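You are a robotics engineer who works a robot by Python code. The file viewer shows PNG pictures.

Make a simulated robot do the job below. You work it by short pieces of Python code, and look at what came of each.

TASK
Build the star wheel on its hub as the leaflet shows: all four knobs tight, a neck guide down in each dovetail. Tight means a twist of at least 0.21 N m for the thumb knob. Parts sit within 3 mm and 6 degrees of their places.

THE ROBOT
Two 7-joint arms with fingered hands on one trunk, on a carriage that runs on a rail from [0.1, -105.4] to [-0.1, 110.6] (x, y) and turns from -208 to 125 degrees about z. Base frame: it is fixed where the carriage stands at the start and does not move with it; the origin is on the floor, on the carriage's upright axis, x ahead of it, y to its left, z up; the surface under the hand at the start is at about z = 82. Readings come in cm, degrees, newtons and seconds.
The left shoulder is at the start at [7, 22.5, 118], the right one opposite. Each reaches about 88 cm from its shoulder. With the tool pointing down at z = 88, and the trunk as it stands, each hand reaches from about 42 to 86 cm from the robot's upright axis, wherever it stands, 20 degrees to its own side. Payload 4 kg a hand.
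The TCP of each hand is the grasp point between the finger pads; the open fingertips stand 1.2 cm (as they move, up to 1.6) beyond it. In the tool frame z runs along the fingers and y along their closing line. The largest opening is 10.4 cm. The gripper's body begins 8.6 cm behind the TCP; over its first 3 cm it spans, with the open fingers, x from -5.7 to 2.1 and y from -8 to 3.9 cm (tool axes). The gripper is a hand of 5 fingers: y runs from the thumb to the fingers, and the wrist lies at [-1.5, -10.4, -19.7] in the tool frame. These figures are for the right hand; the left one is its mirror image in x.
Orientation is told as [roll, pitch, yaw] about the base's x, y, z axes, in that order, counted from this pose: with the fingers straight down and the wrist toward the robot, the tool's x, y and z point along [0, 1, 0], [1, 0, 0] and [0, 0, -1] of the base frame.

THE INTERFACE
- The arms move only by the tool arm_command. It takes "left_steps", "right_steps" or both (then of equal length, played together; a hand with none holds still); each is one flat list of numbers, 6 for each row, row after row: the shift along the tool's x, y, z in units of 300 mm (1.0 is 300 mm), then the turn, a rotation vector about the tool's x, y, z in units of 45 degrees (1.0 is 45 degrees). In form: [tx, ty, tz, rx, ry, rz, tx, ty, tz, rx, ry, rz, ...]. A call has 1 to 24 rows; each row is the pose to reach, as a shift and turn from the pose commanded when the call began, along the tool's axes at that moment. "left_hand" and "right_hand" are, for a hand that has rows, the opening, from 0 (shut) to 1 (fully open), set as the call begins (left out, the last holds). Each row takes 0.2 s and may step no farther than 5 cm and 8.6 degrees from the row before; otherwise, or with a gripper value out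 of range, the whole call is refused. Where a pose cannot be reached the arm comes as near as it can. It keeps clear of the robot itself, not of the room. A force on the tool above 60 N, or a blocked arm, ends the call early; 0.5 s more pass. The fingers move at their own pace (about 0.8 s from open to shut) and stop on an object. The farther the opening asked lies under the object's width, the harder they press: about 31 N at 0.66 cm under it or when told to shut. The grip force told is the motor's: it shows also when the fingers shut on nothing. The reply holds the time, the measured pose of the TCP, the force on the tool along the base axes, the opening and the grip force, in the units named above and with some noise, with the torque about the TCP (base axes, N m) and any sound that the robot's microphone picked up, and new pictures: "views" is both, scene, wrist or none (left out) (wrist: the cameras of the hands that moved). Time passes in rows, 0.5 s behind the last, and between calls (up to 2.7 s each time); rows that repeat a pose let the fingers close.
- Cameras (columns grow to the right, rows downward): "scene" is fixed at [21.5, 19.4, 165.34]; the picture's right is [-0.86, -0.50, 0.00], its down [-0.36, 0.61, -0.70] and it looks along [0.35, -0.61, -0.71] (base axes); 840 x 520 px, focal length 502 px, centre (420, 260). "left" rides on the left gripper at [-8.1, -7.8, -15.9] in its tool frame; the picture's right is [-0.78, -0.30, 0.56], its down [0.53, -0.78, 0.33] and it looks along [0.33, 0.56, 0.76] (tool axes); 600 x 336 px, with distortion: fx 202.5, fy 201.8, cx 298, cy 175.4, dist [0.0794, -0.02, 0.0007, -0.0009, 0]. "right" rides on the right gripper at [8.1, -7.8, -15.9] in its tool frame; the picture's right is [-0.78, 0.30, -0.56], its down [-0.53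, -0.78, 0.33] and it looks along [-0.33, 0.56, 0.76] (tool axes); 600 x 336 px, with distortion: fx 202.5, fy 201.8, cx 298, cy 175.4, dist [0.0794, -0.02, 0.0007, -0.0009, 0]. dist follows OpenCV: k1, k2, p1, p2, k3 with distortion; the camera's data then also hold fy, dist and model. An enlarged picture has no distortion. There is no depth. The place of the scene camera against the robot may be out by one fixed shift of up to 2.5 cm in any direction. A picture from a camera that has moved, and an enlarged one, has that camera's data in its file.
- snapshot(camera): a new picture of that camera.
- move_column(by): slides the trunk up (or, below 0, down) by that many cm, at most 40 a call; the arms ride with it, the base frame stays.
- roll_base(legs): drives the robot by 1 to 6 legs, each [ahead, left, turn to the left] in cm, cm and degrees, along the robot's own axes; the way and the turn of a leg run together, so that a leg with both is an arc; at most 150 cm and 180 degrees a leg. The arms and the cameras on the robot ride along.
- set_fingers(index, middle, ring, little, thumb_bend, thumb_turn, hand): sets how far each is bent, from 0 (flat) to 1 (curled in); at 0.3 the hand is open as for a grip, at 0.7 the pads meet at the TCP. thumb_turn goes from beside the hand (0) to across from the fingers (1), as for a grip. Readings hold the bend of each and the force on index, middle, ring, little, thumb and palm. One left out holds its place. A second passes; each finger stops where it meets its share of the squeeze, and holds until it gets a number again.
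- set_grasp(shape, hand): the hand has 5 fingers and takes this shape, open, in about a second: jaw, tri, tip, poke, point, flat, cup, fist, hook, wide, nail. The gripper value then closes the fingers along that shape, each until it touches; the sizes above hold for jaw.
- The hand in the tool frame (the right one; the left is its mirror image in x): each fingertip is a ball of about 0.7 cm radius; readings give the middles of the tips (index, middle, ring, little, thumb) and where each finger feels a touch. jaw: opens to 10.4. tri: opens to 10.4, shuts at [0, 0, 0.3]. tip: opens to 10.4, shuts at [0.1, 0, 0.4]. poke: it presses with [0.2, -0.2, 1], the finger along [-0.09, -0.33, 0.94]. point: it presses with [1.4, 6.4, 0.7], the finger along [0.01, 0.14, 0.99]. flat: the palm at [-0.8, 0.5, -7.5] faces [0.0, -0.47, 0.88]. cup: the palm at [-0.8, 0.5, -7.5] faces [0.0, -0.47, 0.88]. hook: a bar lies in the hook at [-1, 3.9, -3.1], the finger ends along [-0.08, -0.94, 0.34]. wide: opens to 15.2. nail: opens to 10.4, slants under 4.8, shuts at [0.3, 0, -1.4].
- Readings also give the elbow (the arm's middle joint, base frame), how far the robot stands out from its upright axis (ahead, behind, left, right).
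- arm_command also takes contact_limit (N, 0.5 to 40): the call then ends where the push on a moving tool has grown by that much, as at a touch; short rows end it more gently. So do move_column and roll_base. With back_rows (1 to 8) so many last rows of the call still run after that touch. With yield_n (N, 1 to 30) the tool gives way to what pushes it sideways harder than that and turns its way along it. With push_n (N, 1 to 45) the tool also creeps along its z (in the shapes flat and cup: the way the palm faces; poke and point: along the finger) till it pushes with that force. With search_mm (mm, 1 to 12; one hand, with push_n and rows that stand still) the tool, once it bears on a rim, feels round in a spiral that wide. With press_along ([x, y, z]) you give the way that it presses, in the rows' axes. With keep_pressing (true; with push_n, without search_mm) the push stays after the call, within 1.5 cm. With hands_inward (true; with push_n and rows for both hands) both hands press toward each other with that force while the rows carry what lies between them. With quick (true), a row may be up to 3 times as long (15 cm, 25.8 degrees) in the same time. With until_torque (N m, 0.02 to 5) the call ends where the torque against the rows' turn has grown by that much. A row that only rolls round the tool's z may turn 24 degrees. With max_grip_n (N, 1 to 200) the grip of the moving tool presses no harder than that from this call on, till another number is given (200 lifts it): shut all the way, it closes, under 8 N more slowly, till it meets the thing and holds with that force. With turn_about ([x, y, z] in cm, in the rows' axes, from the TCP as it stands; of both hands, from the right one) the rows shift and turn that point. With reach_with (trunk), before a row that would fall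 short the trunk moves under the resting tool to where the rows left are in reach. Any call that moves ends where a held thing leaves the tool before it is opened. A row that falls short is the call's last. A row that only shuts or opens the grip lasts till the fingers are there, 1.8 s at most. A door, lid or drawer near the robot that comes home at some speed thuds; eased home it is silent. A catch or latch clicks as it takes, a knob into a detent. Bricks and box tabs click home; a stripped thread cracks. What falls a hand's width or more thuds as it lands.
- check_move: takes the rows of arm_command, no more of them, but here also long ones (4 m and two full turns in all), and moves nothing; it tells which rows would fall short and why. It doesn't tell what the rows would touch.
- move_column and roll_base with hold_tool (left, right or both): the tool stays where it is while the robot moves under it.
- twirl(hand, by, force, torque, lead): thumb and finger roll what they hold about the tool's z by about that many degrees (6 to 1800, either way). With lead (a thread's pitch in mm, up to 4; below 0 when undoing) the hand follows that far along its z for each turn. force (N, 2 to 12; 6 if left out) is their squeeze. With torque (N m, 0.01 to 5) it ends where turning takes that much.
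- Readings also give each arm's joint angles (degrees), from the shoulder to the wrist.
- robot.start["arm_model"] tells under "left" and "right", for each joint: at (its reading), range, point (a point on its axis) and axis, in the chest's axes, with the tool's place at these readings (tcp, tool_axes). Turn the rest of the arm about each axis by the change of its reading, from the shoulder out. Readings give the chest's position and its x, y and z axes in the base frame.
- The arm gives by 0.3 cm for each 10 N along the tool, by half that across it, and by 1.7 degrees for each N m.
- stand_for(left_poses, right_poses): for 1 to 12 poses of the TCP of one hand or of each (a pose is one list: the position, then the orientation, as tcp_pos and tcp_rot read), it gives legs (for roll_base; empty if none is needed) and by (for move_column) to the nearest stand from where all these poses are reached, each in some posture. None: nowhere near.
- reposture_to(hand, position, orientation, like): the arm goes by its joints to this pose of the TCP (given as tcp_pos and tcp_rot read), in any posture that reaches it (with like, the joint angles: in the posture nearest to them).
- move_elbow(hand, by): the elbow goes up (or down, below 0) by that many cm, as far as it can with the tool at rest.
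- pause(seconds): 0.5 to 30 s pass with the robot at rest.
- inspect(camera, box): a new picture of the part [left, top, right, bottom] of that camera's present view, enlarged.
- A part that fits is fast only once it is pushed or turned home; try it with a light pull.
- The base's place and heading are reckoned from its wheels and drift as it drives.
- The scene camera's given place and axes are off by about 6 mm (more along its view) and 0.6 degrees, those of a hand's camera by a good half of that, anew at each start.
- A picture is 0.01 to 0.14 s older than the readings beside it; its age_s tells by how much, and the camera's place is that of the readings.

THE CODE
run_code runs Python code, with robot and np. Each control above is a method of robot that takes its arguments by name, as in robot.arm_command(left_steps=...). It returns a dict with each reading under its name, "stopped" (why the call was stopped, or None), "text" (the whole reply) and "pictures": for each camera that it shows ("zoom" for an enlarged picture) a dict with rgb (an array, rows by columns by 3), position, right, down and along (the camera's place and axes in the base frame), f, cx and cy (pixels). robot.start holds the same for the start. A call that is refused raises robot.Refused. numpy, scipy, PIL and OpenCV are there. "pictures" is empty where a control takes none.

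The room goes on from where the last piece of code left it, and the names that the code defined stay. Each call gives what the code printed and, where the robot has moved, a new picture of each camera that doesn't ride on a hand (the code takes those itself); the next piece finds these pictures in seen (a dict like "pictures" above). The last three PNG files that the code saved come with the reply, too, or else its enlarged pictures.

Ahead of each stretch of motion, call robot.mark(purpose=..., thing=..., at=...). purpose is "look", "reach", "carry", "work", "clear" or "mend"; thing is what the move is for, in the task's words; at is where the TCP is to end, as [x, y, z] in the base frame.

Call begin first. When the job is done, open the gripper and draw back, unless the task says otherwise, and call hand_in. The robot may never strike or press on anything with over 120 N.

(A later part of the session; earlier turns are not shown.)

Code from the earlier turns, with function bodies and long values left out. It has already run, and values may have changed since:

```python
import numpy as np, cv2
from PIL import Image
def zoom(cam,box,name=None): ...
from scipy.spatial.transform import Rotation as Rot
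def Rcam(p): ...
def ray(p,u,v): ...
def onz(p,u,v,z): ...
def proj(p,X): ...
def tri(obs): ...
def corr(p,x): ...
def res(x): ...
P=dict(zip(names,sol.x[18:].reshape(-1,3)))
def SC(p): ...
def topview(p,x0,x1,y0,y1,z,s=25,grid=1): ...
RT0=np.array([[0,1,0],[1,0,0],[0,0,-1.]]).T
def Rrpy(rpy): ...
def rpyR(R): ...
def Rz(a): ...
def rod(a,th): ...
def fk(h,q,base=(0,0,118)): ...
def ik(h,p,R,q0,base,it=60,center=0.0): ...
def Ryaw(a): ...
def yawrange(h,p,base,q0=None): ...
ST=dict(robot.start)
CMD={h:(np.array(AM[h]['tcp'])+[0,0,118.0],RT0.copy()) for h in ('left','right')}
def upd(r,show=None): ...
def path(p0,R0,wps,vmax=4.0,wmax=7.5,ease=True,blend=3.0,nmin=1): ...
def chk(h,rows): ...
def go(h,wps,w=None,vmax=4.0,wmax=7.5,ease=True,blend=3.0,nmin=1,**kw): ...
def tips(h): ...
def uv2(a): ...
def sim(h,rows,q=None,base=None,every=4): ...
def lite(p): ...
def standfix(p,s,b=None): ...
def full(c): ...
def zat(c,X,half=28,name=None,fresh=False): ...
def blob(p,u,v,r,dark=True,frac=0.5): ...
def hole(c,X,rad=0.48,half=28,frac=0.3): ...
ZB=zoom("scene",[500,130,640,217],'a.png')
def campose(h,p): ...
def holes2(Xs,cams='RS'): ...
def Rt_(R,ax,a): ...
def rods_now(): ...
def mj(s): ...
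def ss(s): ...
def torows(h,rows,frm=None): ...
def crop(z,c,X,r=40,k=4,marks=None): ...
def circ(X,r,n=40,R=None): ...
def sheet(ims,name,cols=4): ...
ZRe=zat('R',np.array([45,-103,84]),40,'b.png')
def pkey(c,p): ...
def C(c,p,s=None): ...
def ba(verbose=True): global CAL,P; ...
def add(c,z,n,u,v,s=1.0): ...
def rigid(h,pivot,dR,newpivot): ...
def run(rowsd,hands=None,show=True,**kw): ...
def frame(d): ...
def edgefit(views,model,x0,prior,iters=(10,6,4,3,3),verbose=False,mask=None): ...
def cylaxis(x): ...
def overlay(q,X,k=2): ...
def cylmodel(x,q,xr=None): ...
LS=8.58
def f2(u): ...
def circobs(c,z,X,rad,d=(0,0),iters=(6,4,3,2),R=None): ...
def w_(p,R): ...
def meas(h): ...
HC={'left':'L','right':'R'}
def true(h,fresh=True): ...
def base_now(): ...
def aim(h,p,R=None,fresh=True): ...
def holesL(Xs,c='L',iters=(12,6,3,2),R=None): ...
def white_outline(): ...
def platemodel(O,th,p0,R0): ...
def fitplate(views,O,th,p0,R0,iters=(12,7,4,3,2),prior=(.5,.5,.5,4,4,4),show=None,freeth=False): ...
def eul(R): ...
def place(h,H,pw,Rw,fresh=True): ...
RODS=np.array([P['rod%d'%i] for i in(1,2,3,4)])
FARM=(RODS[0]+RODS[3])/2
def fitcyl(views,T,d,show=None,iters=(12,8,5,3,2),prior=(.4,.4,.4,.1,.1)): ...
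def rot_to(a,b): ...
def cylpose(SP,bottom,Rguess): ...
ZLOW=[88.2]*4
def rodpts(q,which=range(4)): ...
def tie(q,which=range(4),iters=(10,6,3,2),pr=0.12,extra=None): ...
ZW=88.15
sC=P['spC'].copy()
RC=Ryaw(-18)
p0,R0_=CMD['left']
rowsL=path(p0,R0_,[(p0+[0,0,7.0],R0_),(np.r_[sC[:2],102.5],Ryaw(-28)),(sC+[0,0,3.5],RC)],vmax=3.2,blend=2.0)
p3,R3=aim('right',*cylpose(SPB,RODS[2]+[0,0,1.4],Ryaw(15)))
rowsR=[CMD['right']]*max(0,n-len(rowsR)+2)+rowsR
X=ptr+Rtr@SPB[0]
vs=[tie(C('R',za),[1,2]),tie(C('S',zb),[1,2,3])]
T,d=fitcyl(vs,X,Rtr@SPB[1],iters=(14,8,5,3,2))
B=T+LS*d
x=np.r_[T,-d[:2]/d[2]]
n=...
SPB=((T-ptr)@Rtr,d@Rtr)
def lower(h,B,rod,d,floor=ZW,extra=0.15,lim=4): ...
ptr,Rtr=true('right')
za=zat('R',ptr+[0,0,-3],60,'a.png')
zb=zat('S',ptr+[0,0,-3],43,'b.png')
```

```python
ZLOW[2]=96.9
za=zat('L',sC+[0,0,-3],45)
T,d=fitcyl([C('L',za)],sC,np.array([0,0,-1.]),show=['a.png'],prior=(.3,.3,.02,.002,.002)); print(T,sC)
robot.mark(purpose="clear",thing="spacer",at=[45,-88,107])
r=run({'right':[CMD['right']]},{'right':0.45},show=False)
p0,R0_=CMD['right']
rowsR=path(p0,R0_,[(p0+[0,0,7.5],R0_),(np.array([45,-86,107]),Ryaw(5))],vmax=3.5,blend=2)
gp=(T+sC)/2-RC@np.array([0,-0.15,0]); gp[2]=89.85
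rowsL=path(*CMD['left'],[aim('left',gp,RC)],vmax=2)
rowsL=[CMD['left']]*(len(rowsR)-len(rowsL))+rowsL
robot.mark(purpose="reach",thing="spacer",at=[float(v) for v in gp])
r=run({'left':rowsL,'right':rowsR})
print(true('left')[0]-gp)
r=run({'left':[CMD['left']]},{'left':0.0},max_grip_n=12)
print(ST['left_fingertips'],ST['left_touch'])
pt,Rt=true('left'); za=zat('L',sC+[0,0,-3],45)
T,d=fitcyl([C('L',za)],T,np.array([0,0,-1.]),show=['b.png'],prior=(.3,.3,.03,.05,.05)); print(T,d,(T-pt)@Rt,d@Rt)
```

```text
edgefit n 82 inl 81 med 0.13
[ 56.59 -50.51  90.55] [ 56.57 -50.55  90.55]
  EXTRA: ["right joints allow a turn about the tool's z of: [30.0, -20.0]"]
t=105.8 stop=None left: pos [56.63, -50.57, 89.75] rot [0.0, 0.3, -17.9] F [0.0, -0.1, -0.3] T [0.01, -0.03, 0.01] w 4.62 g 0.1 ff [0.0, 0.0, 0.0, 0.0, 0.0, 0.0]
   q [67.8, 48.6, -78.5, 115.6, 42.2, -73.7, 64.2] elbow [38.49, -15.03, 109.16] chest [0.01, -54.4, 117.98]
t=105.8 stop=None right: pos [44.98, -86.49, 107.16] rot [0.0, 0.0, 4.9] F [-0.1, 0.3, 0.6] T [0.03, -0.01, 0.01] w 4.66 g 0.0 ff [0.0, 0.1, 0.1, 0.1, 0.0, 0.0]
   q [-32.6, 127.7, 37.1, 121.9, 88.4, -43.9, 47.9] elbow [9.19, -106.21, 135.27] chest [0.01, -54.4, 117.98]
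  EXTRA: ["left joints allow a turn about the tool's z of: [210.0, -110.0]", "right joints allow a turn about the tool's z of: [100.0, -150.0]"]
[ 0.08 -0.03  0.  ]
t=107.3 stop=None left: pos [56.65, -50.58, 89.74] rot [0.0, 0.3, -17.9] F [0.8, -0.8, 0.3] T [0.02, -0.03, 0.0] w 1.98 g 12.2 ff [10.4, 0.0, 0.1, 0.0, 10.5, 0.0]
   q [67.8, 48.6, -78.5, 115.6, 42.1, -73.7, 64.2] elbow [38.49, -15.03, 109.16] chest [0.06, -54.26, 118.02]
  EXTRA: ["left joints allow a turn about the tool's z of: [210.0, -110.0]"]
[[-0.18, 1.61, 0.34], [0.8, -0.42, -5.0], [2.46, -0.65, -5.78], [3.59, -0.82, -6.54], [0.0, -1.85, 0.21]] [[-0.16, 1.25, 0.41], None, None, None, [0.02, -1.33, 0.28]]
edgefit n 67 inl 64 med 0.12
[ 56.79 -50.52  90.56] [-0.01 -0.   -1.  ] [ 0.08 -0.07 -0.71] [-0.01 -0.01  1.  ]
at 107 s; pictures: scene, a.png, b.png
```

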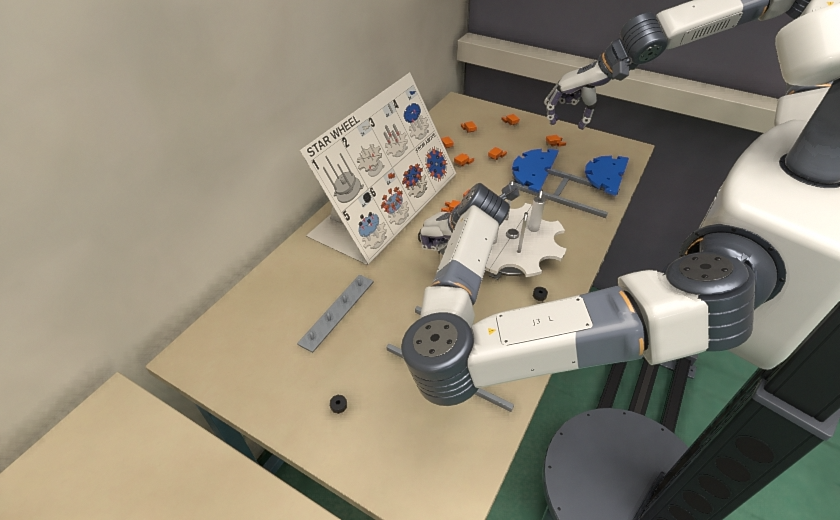

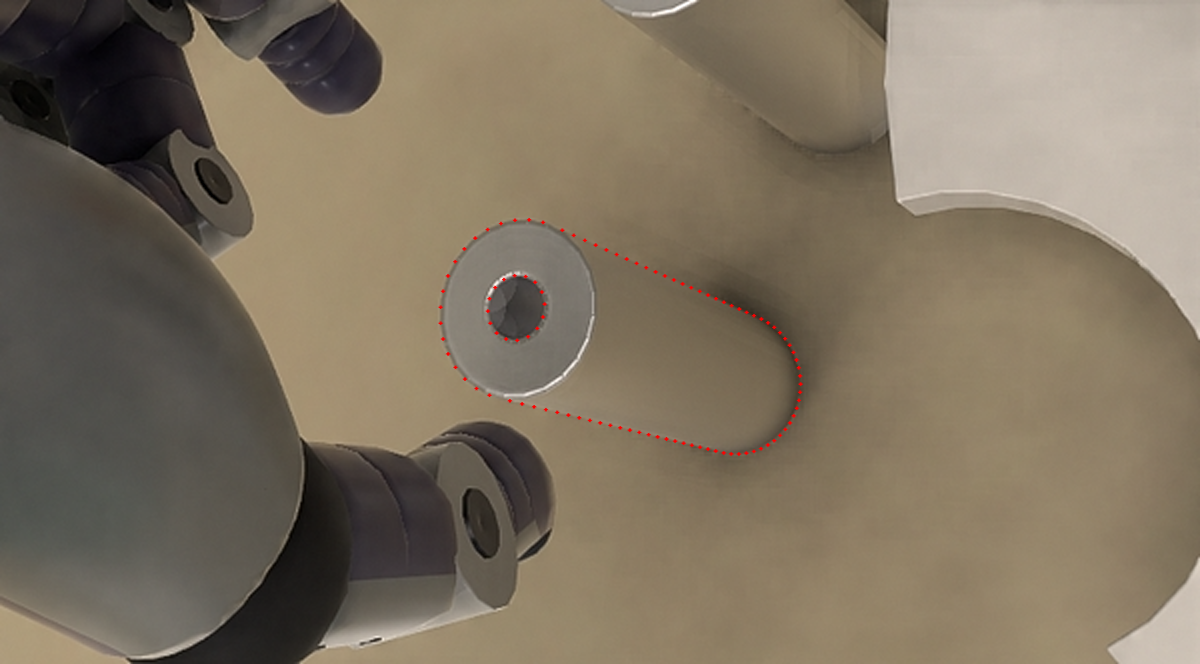

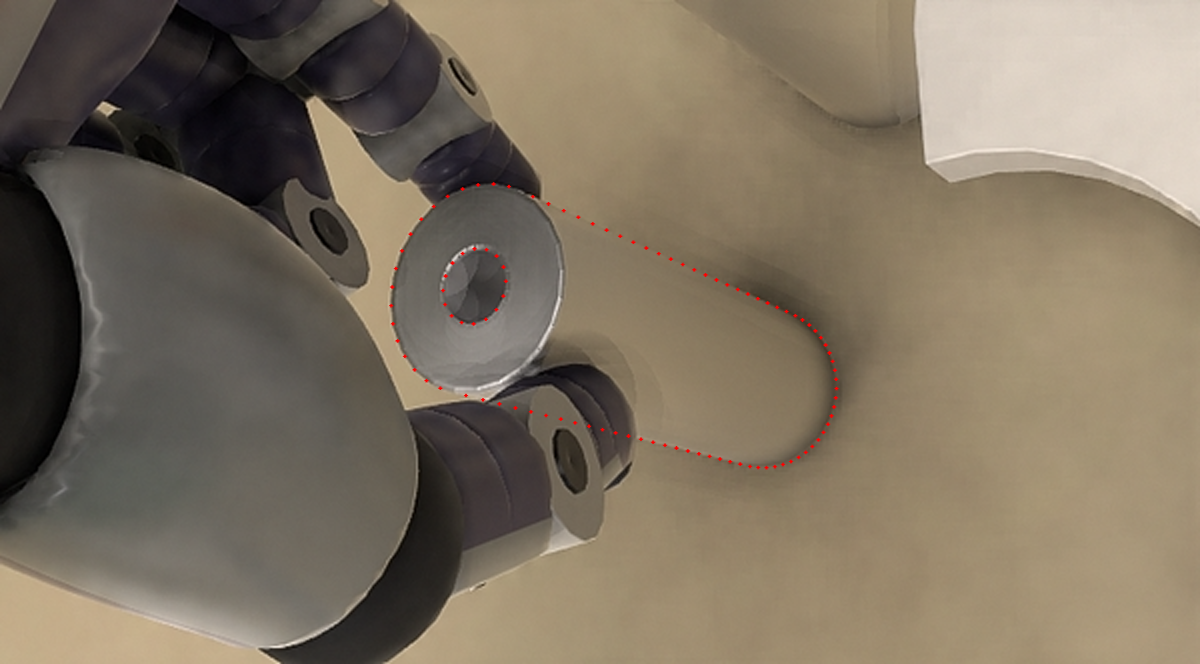

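```python
SPA=((T-pt)@Rt,d@Rt)
robot.mark(purpose="carry",thing="spacer",at=[43.6,-61.0,95.9])
pL,RL=aim('left',*cylpose(SPA,RODS[1]+[0,0,1.3],Ryaw(-52)))
p0,R0_=CMD['left']
rows=path(p0,R0_,[(p0+[0,0,7],R0_),(np.array([50,-54,109.3]),Ryaw(-38)),(pL,RL)],vmax=4,blend=3)
print(len(rows),chk('left',rows+[(pL-[0,0,12.5],RL)]))
r=run({'left':rows})
def hovercyl(h,SP,i,cams,show='abc'):
    pt,Rt=true(h); X=pt+Rt@SP[0]; vs=[]
    for c in cams:
        z=zat(c,X+[0,0,-6],43 if c=='S' else (40 if c==HC[h] else 50)); vs.append(tie(C(c,z)))
    T,d=fitcyl(vs,X,Rt@SP[1],iters=(12,7,4,3,2)); B=T+LS*d; print('axis',d.round(3).tolist(),'bottom-rod',B-RODS[i],'top in tool',(T-pt)@Rt)
    x=np.r_[T,-d[:2]/d[2]]
    for q,n in zip(vs,show): Image.fromarray(overlay(q,np.r_[cylmodel(x,q)[0],rodpts(q)[0]],2 if q['rgb'].shape[1]<700 else 1)).save(n+'.png')
    return T,d,B
T,d,B=hovercyl('left',SPA,1,'LSR')
```

```text
10 every row is in reach
left fingertips at the last pose, as now bent (base frame): [[44.4, -62.3, 95.5], [43.9, -60.2, 100.9], [45.0, -58.9, 101.7], [45.8, -58.1, 102.4], [42.4, -59.6, 95.6]]
t=109.9 stop=None left: pos [43.4, -60.98, 108.56] rot [0.0, -0.2, -52.1] F [-0.7, -0.3, -0.9] T [0.0, -0.01, 0.01] w 1.98 g 12.2 ff [10.4, 0.1, 0.0, 0.0, 10.4, 0.1]
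   q [88.3, 36.3, -67.9, 126.1, 73.1, -83.6, 48.9] elbow [43.42, -21.9, 118.08] chest [0.06, -54.35, 118.29]
  EXTRA: ["left joints allow a turn about the tool's z of: [210.0, -160.0]"]
edgefit n 48 inl 46 med 0.27
  tie shift [-0.    0.11  0.  ]
edgefit n 99 inl 99 med 0.38
  tie shift [-0.02  0.02 -0.01]
edgefit n 25 inl 25 med 0.23
  tie shift [-0.17  0.05  0.02]
edgefit n 110 inl 107 med 0.23
axis [0.026, -0.009, -1.0] bottom-rod [-0.27 -0.03  1.49] top in tool [-0.13 -0.08 -0.85]
at 110 s; pictures: scene, a.png, b.png, c.png
```

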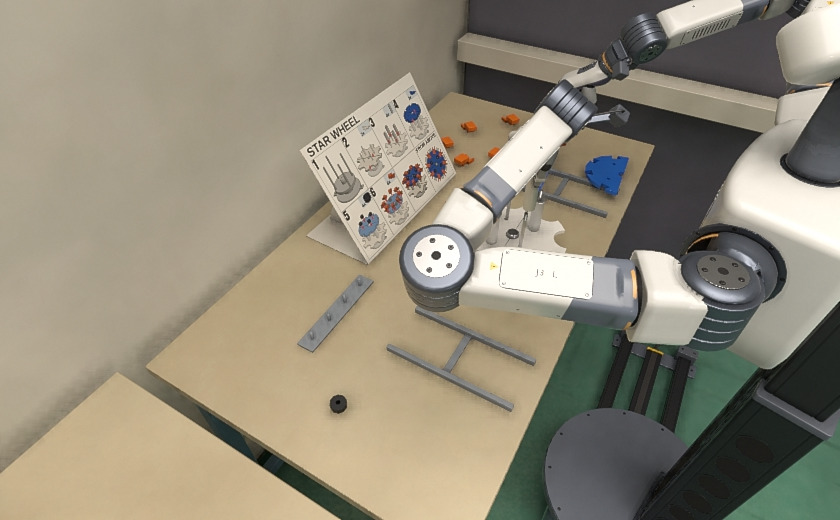

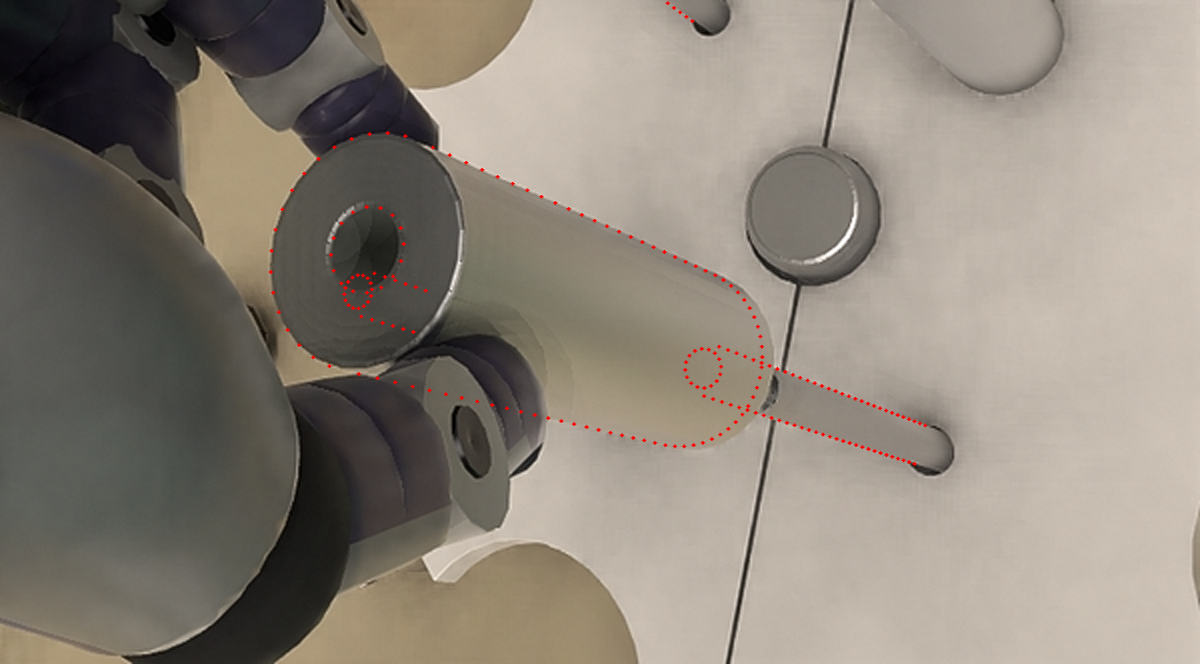

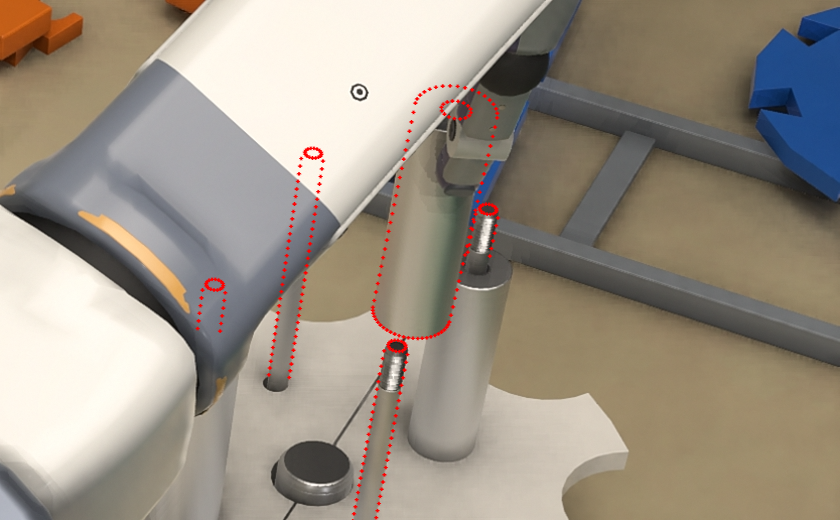

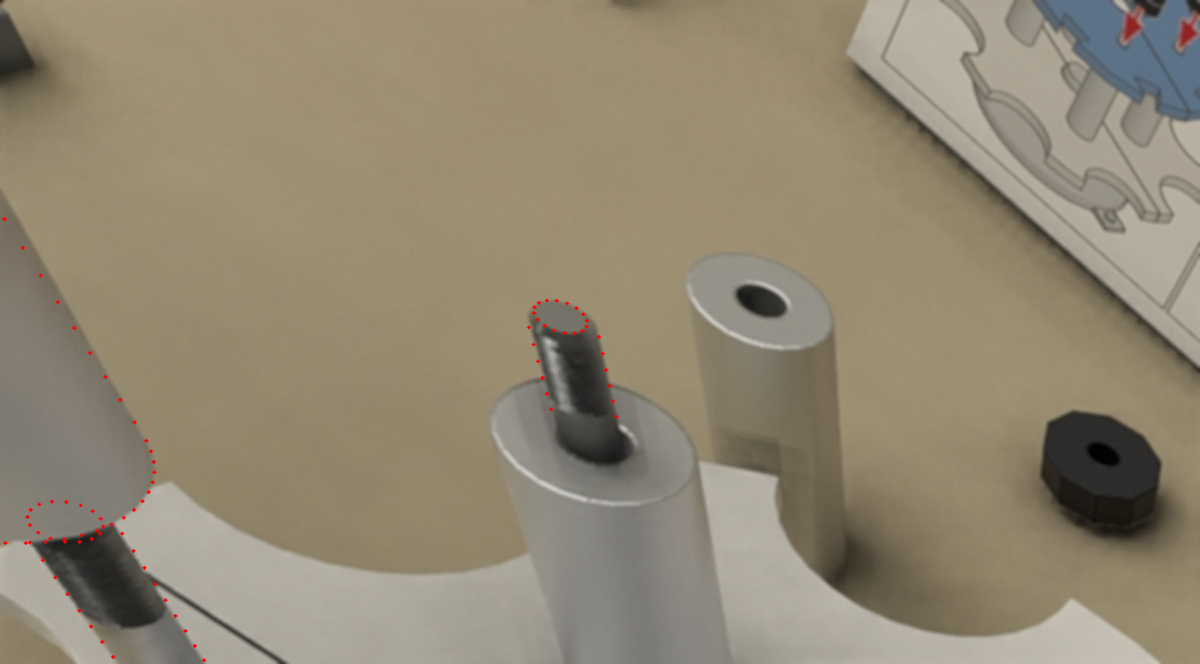

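```python
d2=np.array([0.018,-0.006,-1]); d2/=np.linalg.norm(d2)
r=lower('left',B,RODS[1],d2,lim=4.5)
pt,Rt=true('left'); print(pt,rpyR(Rt),ST['left_touch'],'bottom z',(pt+Rt@(SPA[0]+LS*SPA[1]))[2])
za=zat('L',pt+[0,0,-3],60,'a.png')
```

```text
t=116.2 stop=stopped in row 15 (left hand): the force on the tool changed by as much as was asked; the commanded pose now lies on the row's line, as far along as the tool got left: pos [43.88, -60.9, 95.67] rot [-0.4, 0.4, -52.1] F [-0.8, 2.2, 0.4] T [-0.02, 0.03, -0.01] w 1.88 g 12.0 ff [9.8, 0.0, 0.1, 0.1, 12.8, 0.1]
   q [74.0, 38.7, -78.3, 127.8, 54.1, -73.8, 49.5] elbow [42.29, -20.24, 110.9] chest [0.01, -54.32, 118.34]
  EXTRA: ["left joints allow a turn about the tool's z of: [210.0, -120.0]", "stopped in row 15 (left hand): the force on the tool changed by as much as was asked; the commanded pose now lies on the row's line, as far along as the tool got"]
[ 43.8  -61.08  95.75] [ -0.29   0.29 -52.09] [[-0.15, 1.06, 0.42], None, None, None, [-0.19, -1.27, 0.27]] bottom z 87.8834840300482
at 116 s; pictures: scene, a.png
```

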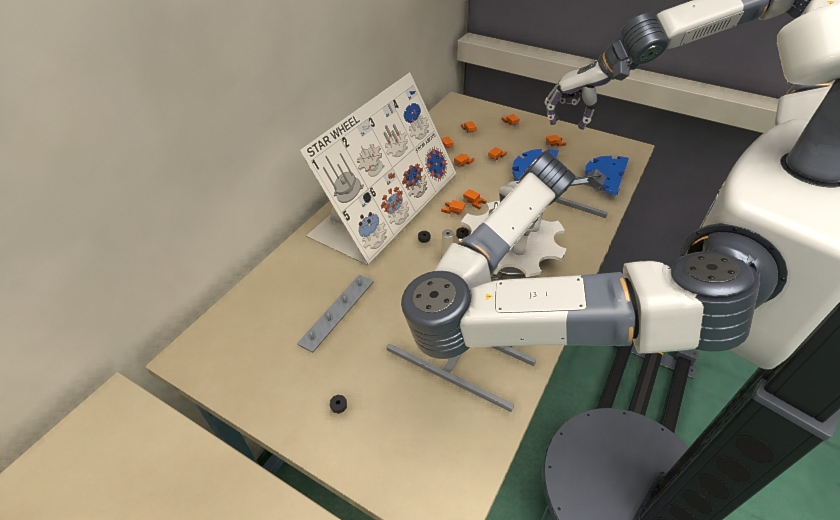

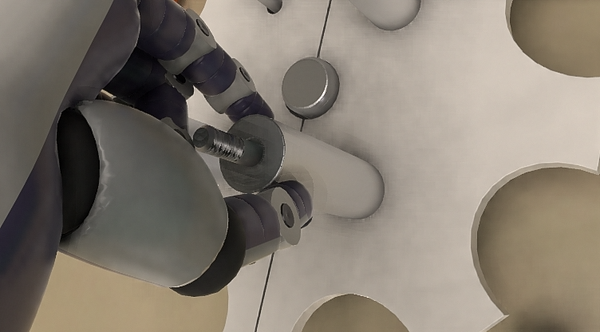

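```python
ZLOW[1]=96.9
robot.mark(purpose="clear",thing="spacer",at=[43.8,-61,102])
r=run({'left':[CMD['left']]},{'left':0.45},show=False)
sD=P['spD'].copy(); sD[2]=90.55; RD=Ryaw(-35)
robot.mark(purpose="reach",thing="spacer",at=[float(sD[0]),float(sD[1]),89.9])
p0,R0_=CMD['left']
rows=path(p0,R0_,[(p0+[0,0,7.2],R0_),(np.array([57.5,-55.5,103]),Ryaw(-38)),(sD+[0,0,3.0],RD)],vmax=3.6,blend=2.0)
r=run({'left':rows})
za=zat('L',sD+[0,0,-3],45)
T,d=fitcyl([C('L',za)],sD,np.array([0,0,-1.]),show=['a.png'],prior=(.3,.3,.02,.002,.002)); print(T,sD)
gp=(T+sD)/2-RD@np.array([0,-0.12,0]); gp[2]=89.85
assert np.linalg.norm(T-sD)<0.35
r=go('left',[aim('left',gp,RD)],vmax=2)
print(true('left')[0]-gp)
r=run({'left':[CMD['left']]},{'left':0.0},max_grip_n=12)
print(ST['left_fingertips'],ST['left_touch'])
pt,Rt=true('left'); za=zat('L',sD+[0,0,-3],45)
T,d=fitcyl([C('L',za)],T,np.array([0,0,-1.]),show=['b.png'],prior=(.3,.3,.03,.05,.05)); print(T,d,(T-pt)@Rt,d@Rt)
```

```text
EXTRA: ["left joints allow a turn about the tool's z of: [210.0, -120.0]"]
t=120.6 stop=None left: pos [59.17, -55.94, 93.61] rot [-0.2, -0.1, -35.0] F [-0.7, 0.5, 0.7] T [0.0, 0.0, -0.01] w 4.71 g 0.1 ff [0.1, 0.0, 0.1, 0.0, 0.0, 0.1]
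   q [72.9, 42.3, -76.5, 106.7, 53.8, -67.0, 43.8] elbow [41.31, -18.29, 110.76] chest [0.05, -54.37, 118.29]
  EXTRA: ["left joints allow a turn about the tool's z of: [190.0, -140.0]"]
edgefit n 66 inl 64 med 0.16
[ 59.03 -55.93  90.55] [ 59.05 -55.94  90.55]
t=121.8 stop=None left: pos [59.18, -55.97, 89.86] rot [0.4, 0.0, -35.1] F [-0.4, 0.4, 0.5] T [0.0, 0.01, 0.0] w 4.71 g 0.1 ff [0.0, 0.1, 0.0, 0.0, 0.1, 0.0]
   q [69.3, 41.8, -78.0, 105.4, 49.4, -64.3, 44.4] elbow [40.75, -18.33, 109.22] chest [0.05, -54.36, 118.29]
  EXTRA: ["left joints allow a turn about the tool's z of: [190.0, -140.0]"]
[ 0.1  -0.09  0.08]
t=123.8 stop=None left: pos [59.17, -55.97, 89.84] rot [0.5, 0.0, -35.1] F [1.0, -0.3, 0.4] T [-0.02, -0.01, -0.01] w 1.97 g 12.1 ff [10.8, 0.0, 0.0, 0.1, 10.7, 0.0]
   q [69.2, 41.8, -78.0, 105.4, 49.4, -64.3, 44.4] elbow [40.66, -18.59, 108.63] chest [0.06, -54.37, 118.29]
  EXTRA: ["left joints allow a turn about the tool's z of: [190.0, -140.0]"]
[[-0.14, 1.55, 0.38], [0.79, -0.33, -5.32], [2.57, -0.76, -5.89], [3.66, -0.69, -6.69], [0.02, -1.88, 0.22]] [[-0.09, 1.15, 0.51], None, None, None, [0.12, -1.39, 0.28]]
edgefit n 51 inl 49 med 0.24
[ 58.99 -55.96  90.55] [ 0.03  0.   -1.  ] [-0.02 -0.26 -0.64] [0.01 0.02 1.  ]
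at 124 s; pictures: scene, a.png, b.png
```

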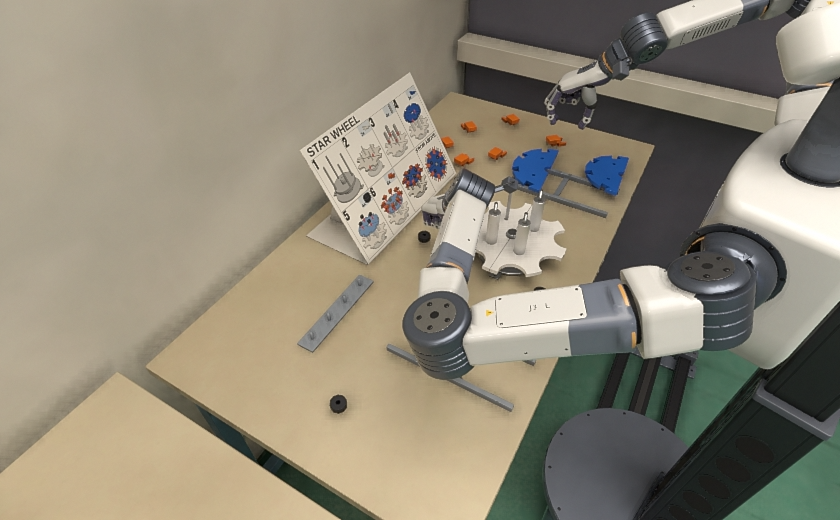

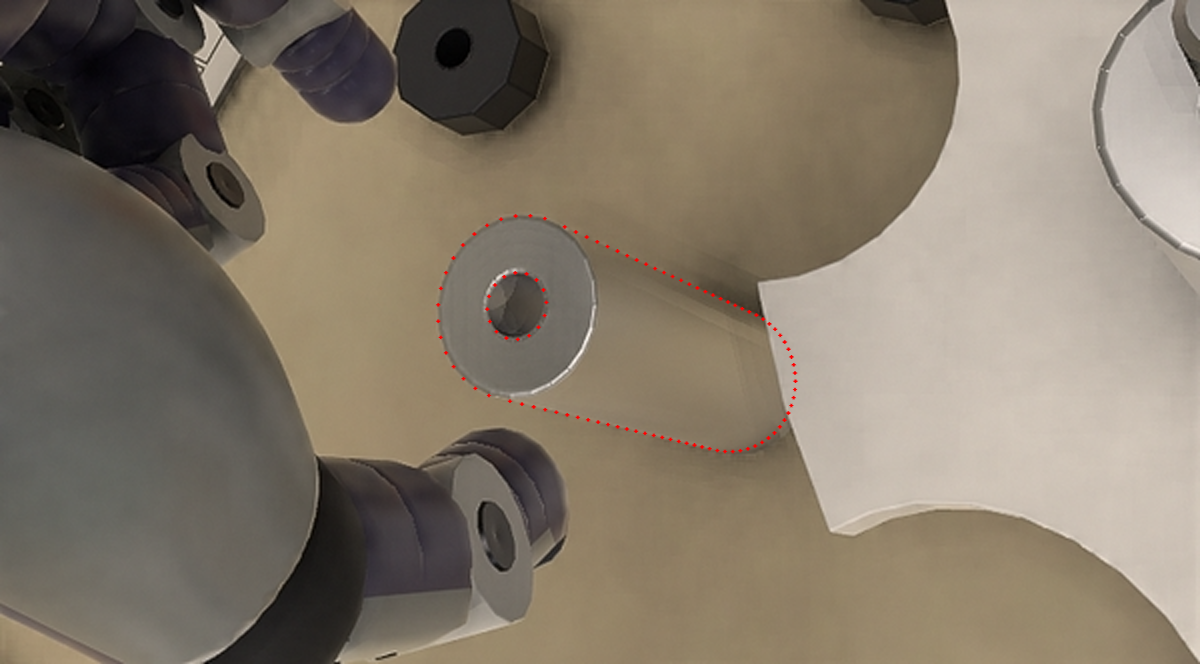

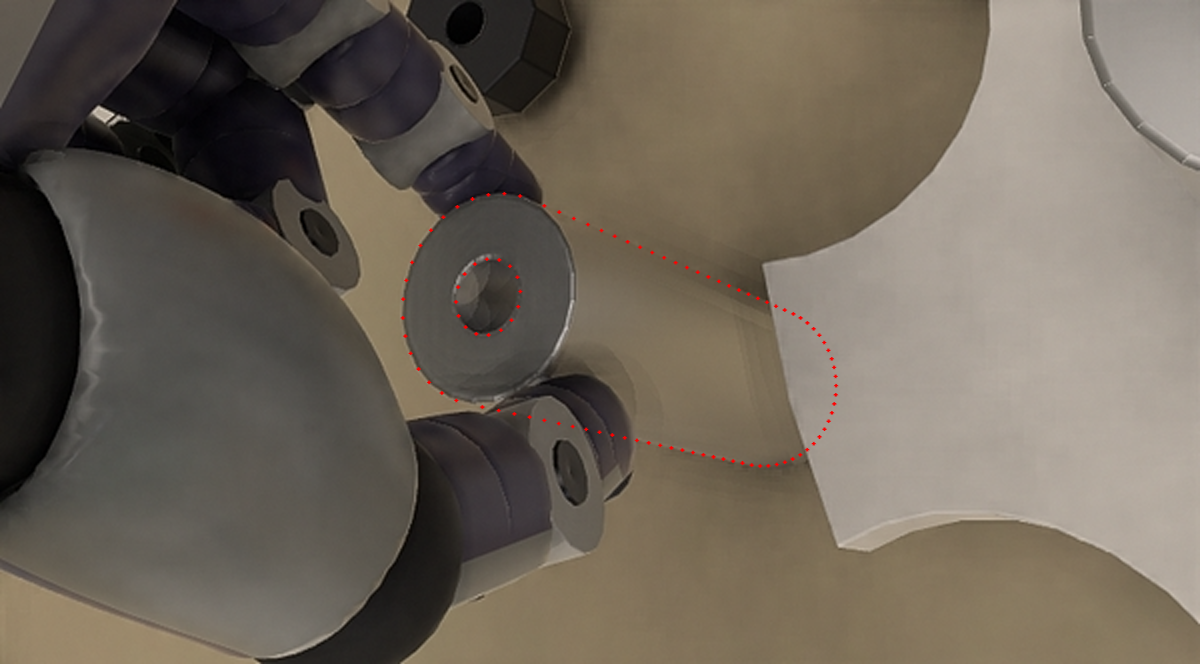

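```python
SPA=((T-pt)@Rt,np.array([0,0.005,1.]))
robot.mark(purpose="carry",thing="spacer",at=[50.4,-69.8,96.0])
pL,RL=aim('left',*cylpose(SPA,RODS[3]+[0,0,1.3],Ryaw(-62)))
p0,R0_=CMD['left']
rows=path(p0,R0_,[(p0+[0,0,7.5],R0_),(np.array([55.5,-64,109.5]),Ryaw(-52)),(pL,RL)],vmax=4,blend=3)
print(len(rows),chk('left',rows+[(pL-[0,0,12.5],RL)]))
r=run({'left':rows})
T,d,B=hovercyl('left',SPA,3,'LSR')
```

```text
10 every row is in reach
left fingertips at the last pose, as now bent (base frame): [[51.1, -71.3, 95.6], [51.1, -69.3, 101.3], [52.4, -68.2, 102.1], [53.4, -67.6, 102.7], [49.6, -68.2, 95.7]]
t=126.2 stop=None left: pos [50.66, -69.85, 108.71] rot [-0.1, 0.2, -61.7] F [-0.6, 0.1, -0.8] T [0.01, 0.01, -0.02] w 1.99 g 11.9 ff [10.6, 0.1, 0.0, 0.1, 10.5, 0.0]
   q [88.3, 22.3, -69.9, 100.9, 74.7, -77.0, 28.4] elbow [45.4, -29.79, 117.53] chest [0.01, -54.3, 118.06]
  EXTRA: ["left joints allow a turn about the tool's z of: [120.0, -150.0]"]
edgefit n 44 inl 42 med 0.43
  tie shift [ 0.03 -0.08  0.  ]
edgefit n 80 inl 80 med 0.35
  tie shift [-0.02  0.01 -0.01]
edgefit n 38 inl 38 med 0.23
  tie shift [-0.08  0.13 -0.11]
edgefit n 136 inl 130 med 0.3
axis [-0.011, -0.008, -1.0] bottom-rod [-0.14 -0.09  1.45] top in tool [ 0.07 -0.27 -0.64]
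at 126 s; pictures: scene, a.png, b.png, c.png
```

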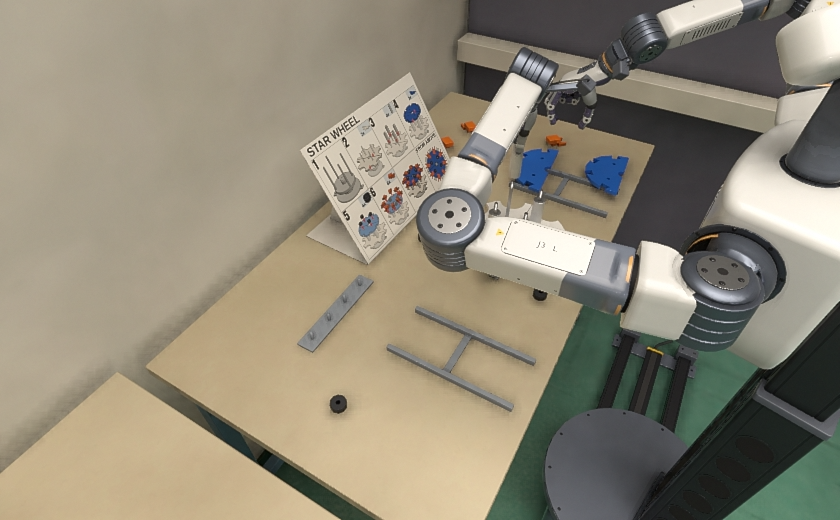

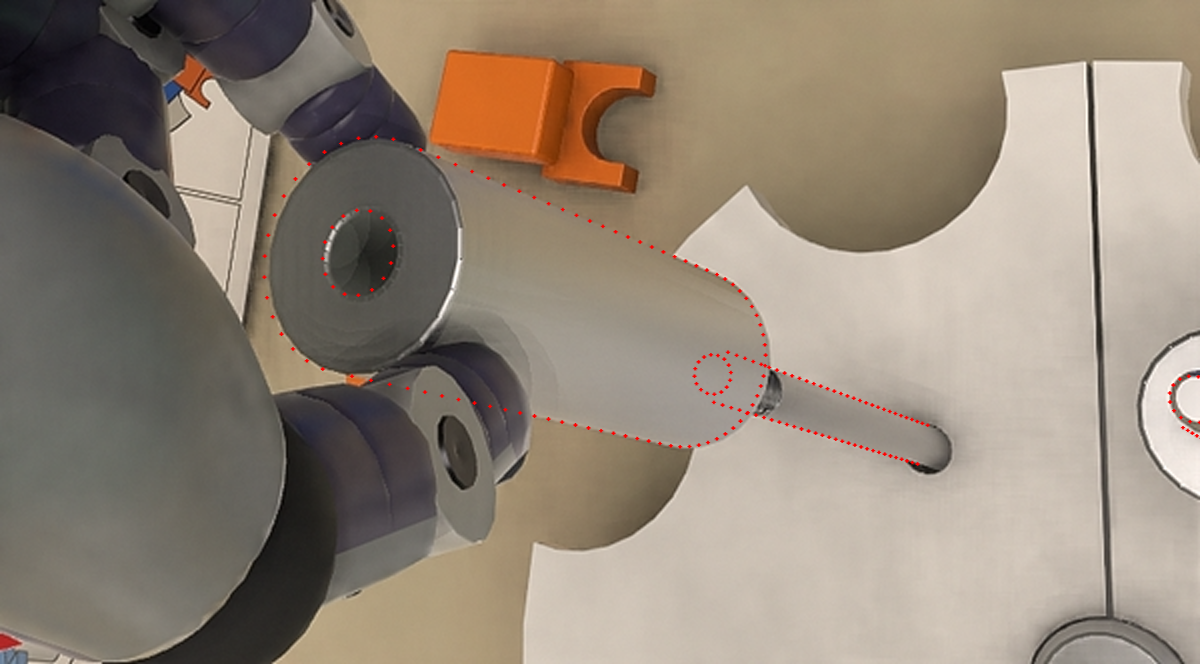

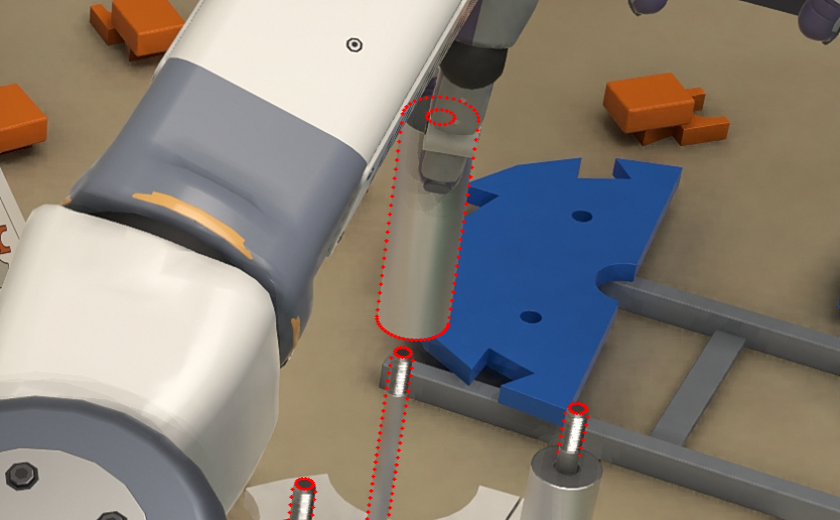

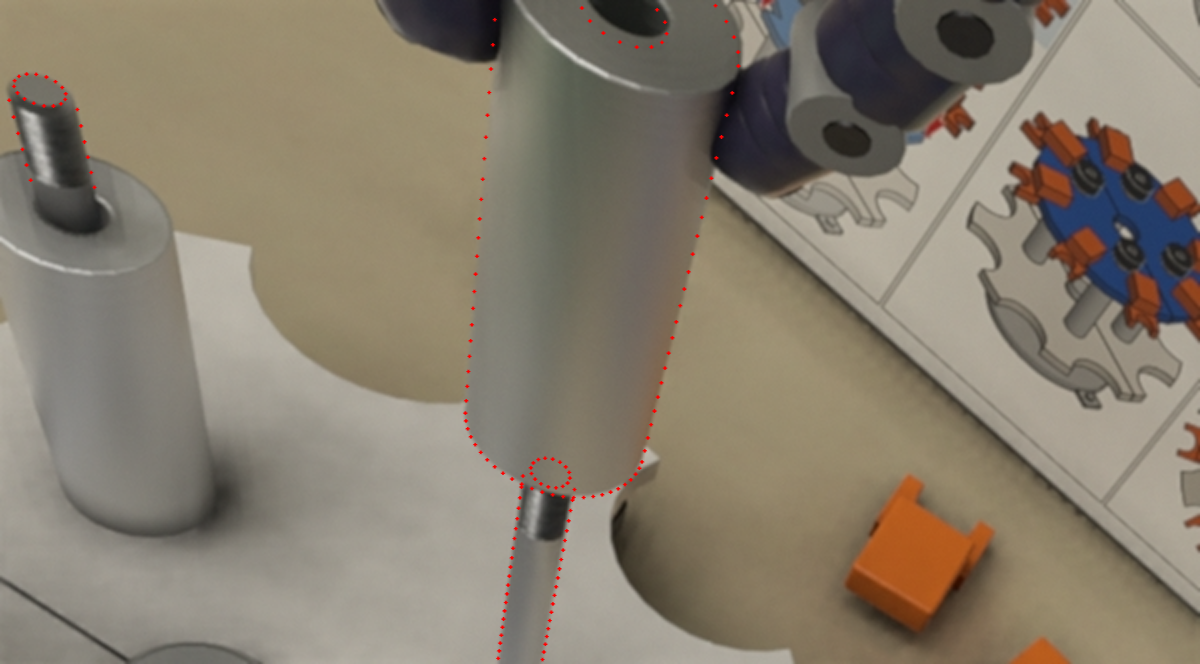

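```python
r=lower('left',B,RODS[3],d,lim=4.5,extra=0.05)
pt,Rt=true('left'); print(pt,rpyR(Rt),ST['left_touch'],'bottom z',(pt+Rt@(SPA[0]+LS*SPA[1]))[2])
za=zat('L',pt+[0,0,-3],60,'a.png')
ZRB1=zat('R',np.array([54,-99,84.6]),62); 
Image.fromarray(topview(C('R',ZRB1),46,63,-112,-86,84.66,45)).save('b.png')
Image.fromarray(topview(C('S',ZB),46,63,-112,-86,84.66,45)).save('c.png')
```

```text
t=132.0 stop=None left: pos [50.54, -69.99, 95.87] rot [0.5, 0.4, -61.9] F [0.9, 2.4, 0.9] T [-0.01, 0.0, 0.04] w 1.98 g 12.1 ff [10.8, 0.0, 0.0, 0.0, 11.1, 0.0]
   q [75.6, 24.3, -77.4, 103.6, 60.8, -67.2, 29.7] elbow [44.82, -28.5, 110.97] chest [0.06, -54.37, 118.46]
  EXTRA: ["left joints allow a turn about the tool's z of: [180.0, -130.0]"]
[ 50.31 -69.94  95.98] [  0.63   0.39 -61.83] [[-0.07, 1.04, 0.42], None, None, None, [-0.01, -1.41, 0.29]] bottom z 88.03719154221942
at 132 s; pictures: scene, a.png, b.png, c.png
```

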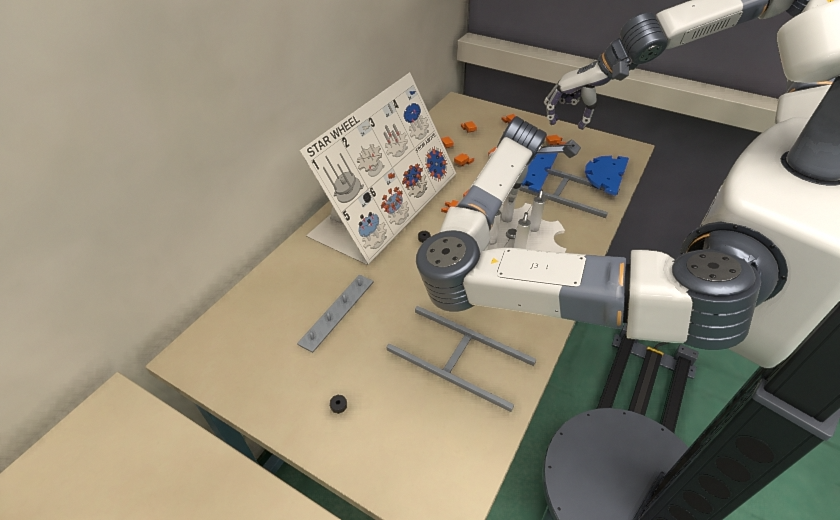

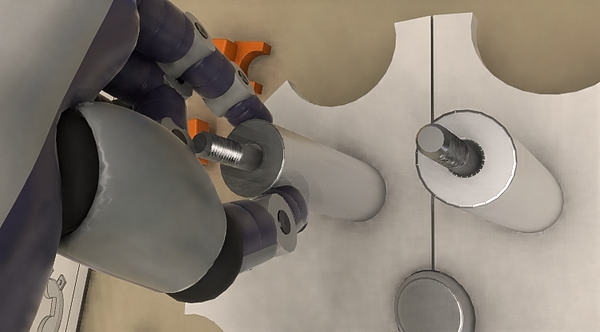

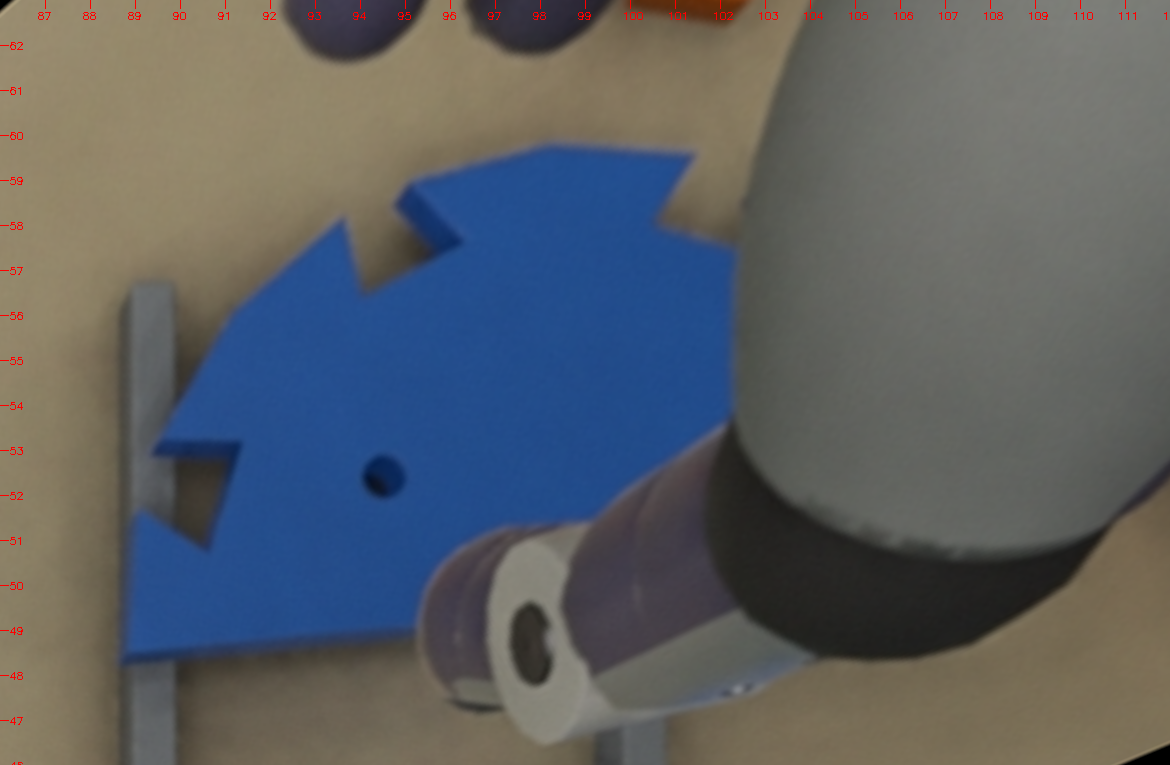

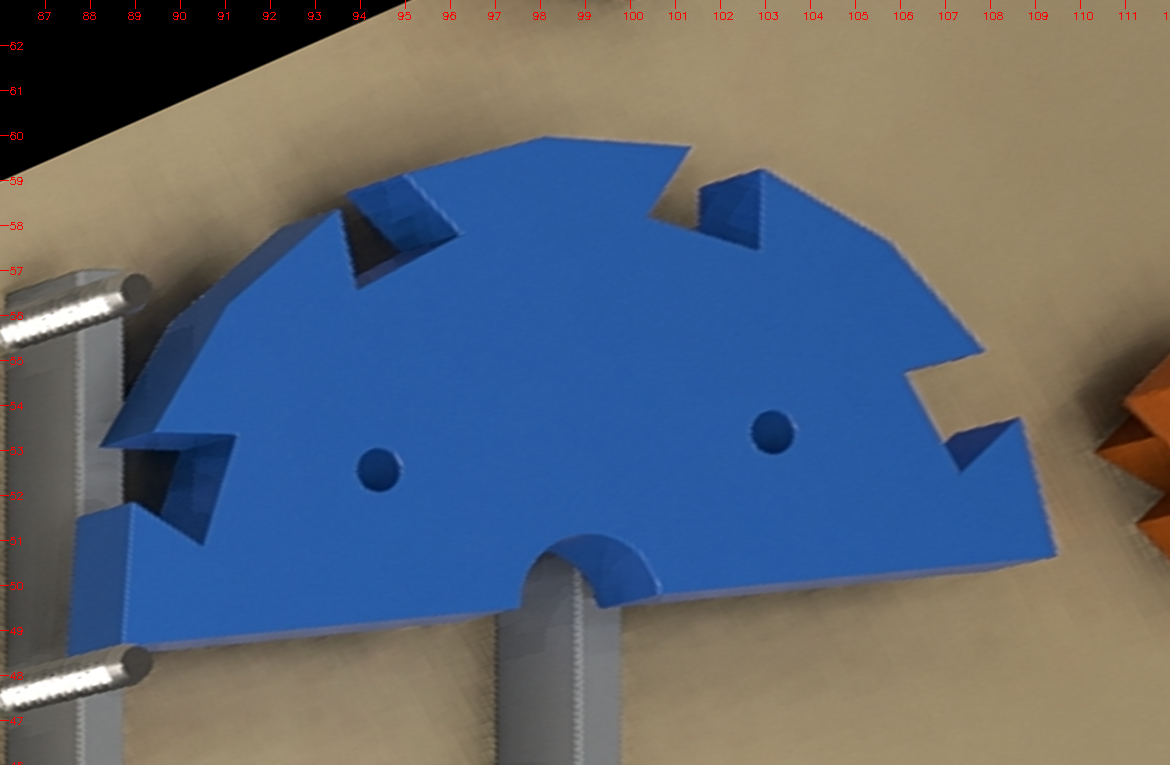

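```python
ZLOW[3]=96.9
def blue_poly():
    c=np.array([-3.39,0]); V=[np.array([-3.31,-10.43])]
    for b in (-67.5,-22.5,22.5,67.5):
        e=uv2(b)[:2]; t=uv2(b+90)[:2]
        V+=[c+10.335*e-0.835*t,c+8.585*e-1.305*t,c+8.585*e+1.305*t,c+10.335*e+0.835*t]
        V.append(c+10.43*uv2(b+22.5)[:2] if b<60 else np.array([-3.31,10.43]))
    return np.array(V)
def blue_outline():
    V=blue_poly(); X=[];M=[];K=[]; c=np.array([-3.39,0])
    for a,b in zip(V[:-1],V[1:]):
        L=np.linalg.norm(b-a); e=(b-a)/L
        for s in np.linspace(0.3,L-0.3,max(4,int(L*2))): X.append(a+e*s); M.append([e[1],-e[0]]); K.append(0)
    for t in np.r_[np.linspace(-10,-2,14),np.linspace(2,10,14)]: X.append([-3.31,t]);M.append([-1,0]);K.append(0)
    for a in np.radians(np.linspace(-75,75,10)): e=np.array([np.cos(a),np.sin(a)]); X.append(c+1.58*e);M.append(-e);K.append(0)
    for s in(-1,1):
        for a in np.linspace(0,2*np.pi,16,endpoint=False): e=np.array([np.cos(a),np.sin(a)]); X.append(np.array([0,4.415*s])+0.48*e);M.append(-e);K.append(1)
    return np.c_[np.array(X),np.zeros(len(X))],np.c_[np.array(M),np.zeros(len(X))],np.array(K)
BO=blue_outline()
pb1,Rb1=fitplate([C('S',ZB),C('R',ZRB1),C('R',ZRe,0)],BO,0.0,[52.9,-98.8,84.66],Rz(5.5),iters=(8,5,3,2)); print(pb1,eul(Rb1))
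m=(P['b2hF']+P['b2hN'])/2
pb2,Rb2=fitplate([C('S',ZB),C('R',ZRe,0)],BO,0.0,m,Rz(4.2)@Rot.from_euler('x',4.5,degrees=True).as_matrix(),iters=(8,5,3,2),show=['a.png','b.png']); print(pb2,eul(Rb2))
# grip: thumb in the notch, fingers on the rim's middle corner
GB=np.array([(-1.81+6.9)/2,0,-0.12])
def bluegrip(pb,Rb): return pb+Rb@GB,Rb@RT0
g2,G2=bluegrip(pb2,Rb2); g1,G1=bluegrip(pb1,Rb1)
NEARM=(RODS[1]+RODS[2])/2
n2=NEARM+Rz(180)@GB
for sgn in (1,-1):
    seq=[(g2+[0,0,5],G2),(g2,G2),(g2+[0,0,10],Ryaw(4+sgn*20)),(np.array([42,-92,103]),Ryaw(sgn*90)),(np.array([42,-78,103]),Ryaw(sgn*150)),(n2+[0,0,3],Ryaw(sgn*179.9)),(n2+[0,0,-2],Ryaw(sgn*179.9))]
    print(sgn,robot.check_move(right_steps=torows('right',seq))['text'])
f1=FARM+GB
print(robot.check_move(right_steps=torows('right',[(g1+[0,0,5],G1),(g1,G1),(g1+[0,0,15],G1),(f1+[0,0,3],Ryaw(0)),(f1+[0,0,-2],Ryaw(0))]))['text'])
```

```text
edgefit n 234 inl 232 med 0.35
[ 52.98 -98.89  84.57] [-0.14 -0.13  5.49]
edgefit n 247 inl 245 med 0.21
[  34.67 -107.57   84.04] [ 4.62 -0.42  4.2 ]
1 right hand would fall short: row 6, 7 (row 6: the arm would meet the other arm; short by 3.8 cm and 9.0 degrees; the last pose is in reach with the trunk moved by -20.0 cm; with reach_with the robot looks for a place from which the rows are in reach)
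right fingertips at the last pose, as now bent (base frame): [[38.0, -66.7, 96.9], [38.1, -64.9, 96.9], [41.8, -63.3, 102.9], [42.0, -62.2, 103.4], [44.2, -65.8, 97.0]]
-1 right hand would fall short: row 5, 6, 7 (row 5: joint 1, 2, 6 at its end (1 is at the shoulder); short by 8.0 cm and 34.0 degrees; the last pose is in reach with the trunk moved by -20.0 cm; with reach_with the robot looks for a place from which the rows are in reach)
right fingertips at the last pose, as now bent (base frame): [[38.0, -66.7, 96.9], [38.1, -64.9, 96.9], [41.8, -63.3, 102.9], [42.0, -62.2, 103.4], [44.2, -65.8, 97.0]]
right hand would fall short: row 4, 5 (row 4: joint 1, 2 at its end (1 is at the shoulder); short by 7.9 cm and 2.0 degrees; the last pose is in reach with the trunk moved by -20.0 cm; with reach_with the robot looks for a place from which the rows are in reach)
right fingertips at the last pose, as now bent (base frame): [[56.1, -64.9, 96.9], [56.0, -66.7, 96.9], [52.3, -68.3, 102.9], [52.1, -69.4, 103.4], [49.9, -65.8, 97.0]]
at 132 s; pictures: scene, a.png, b.png
```

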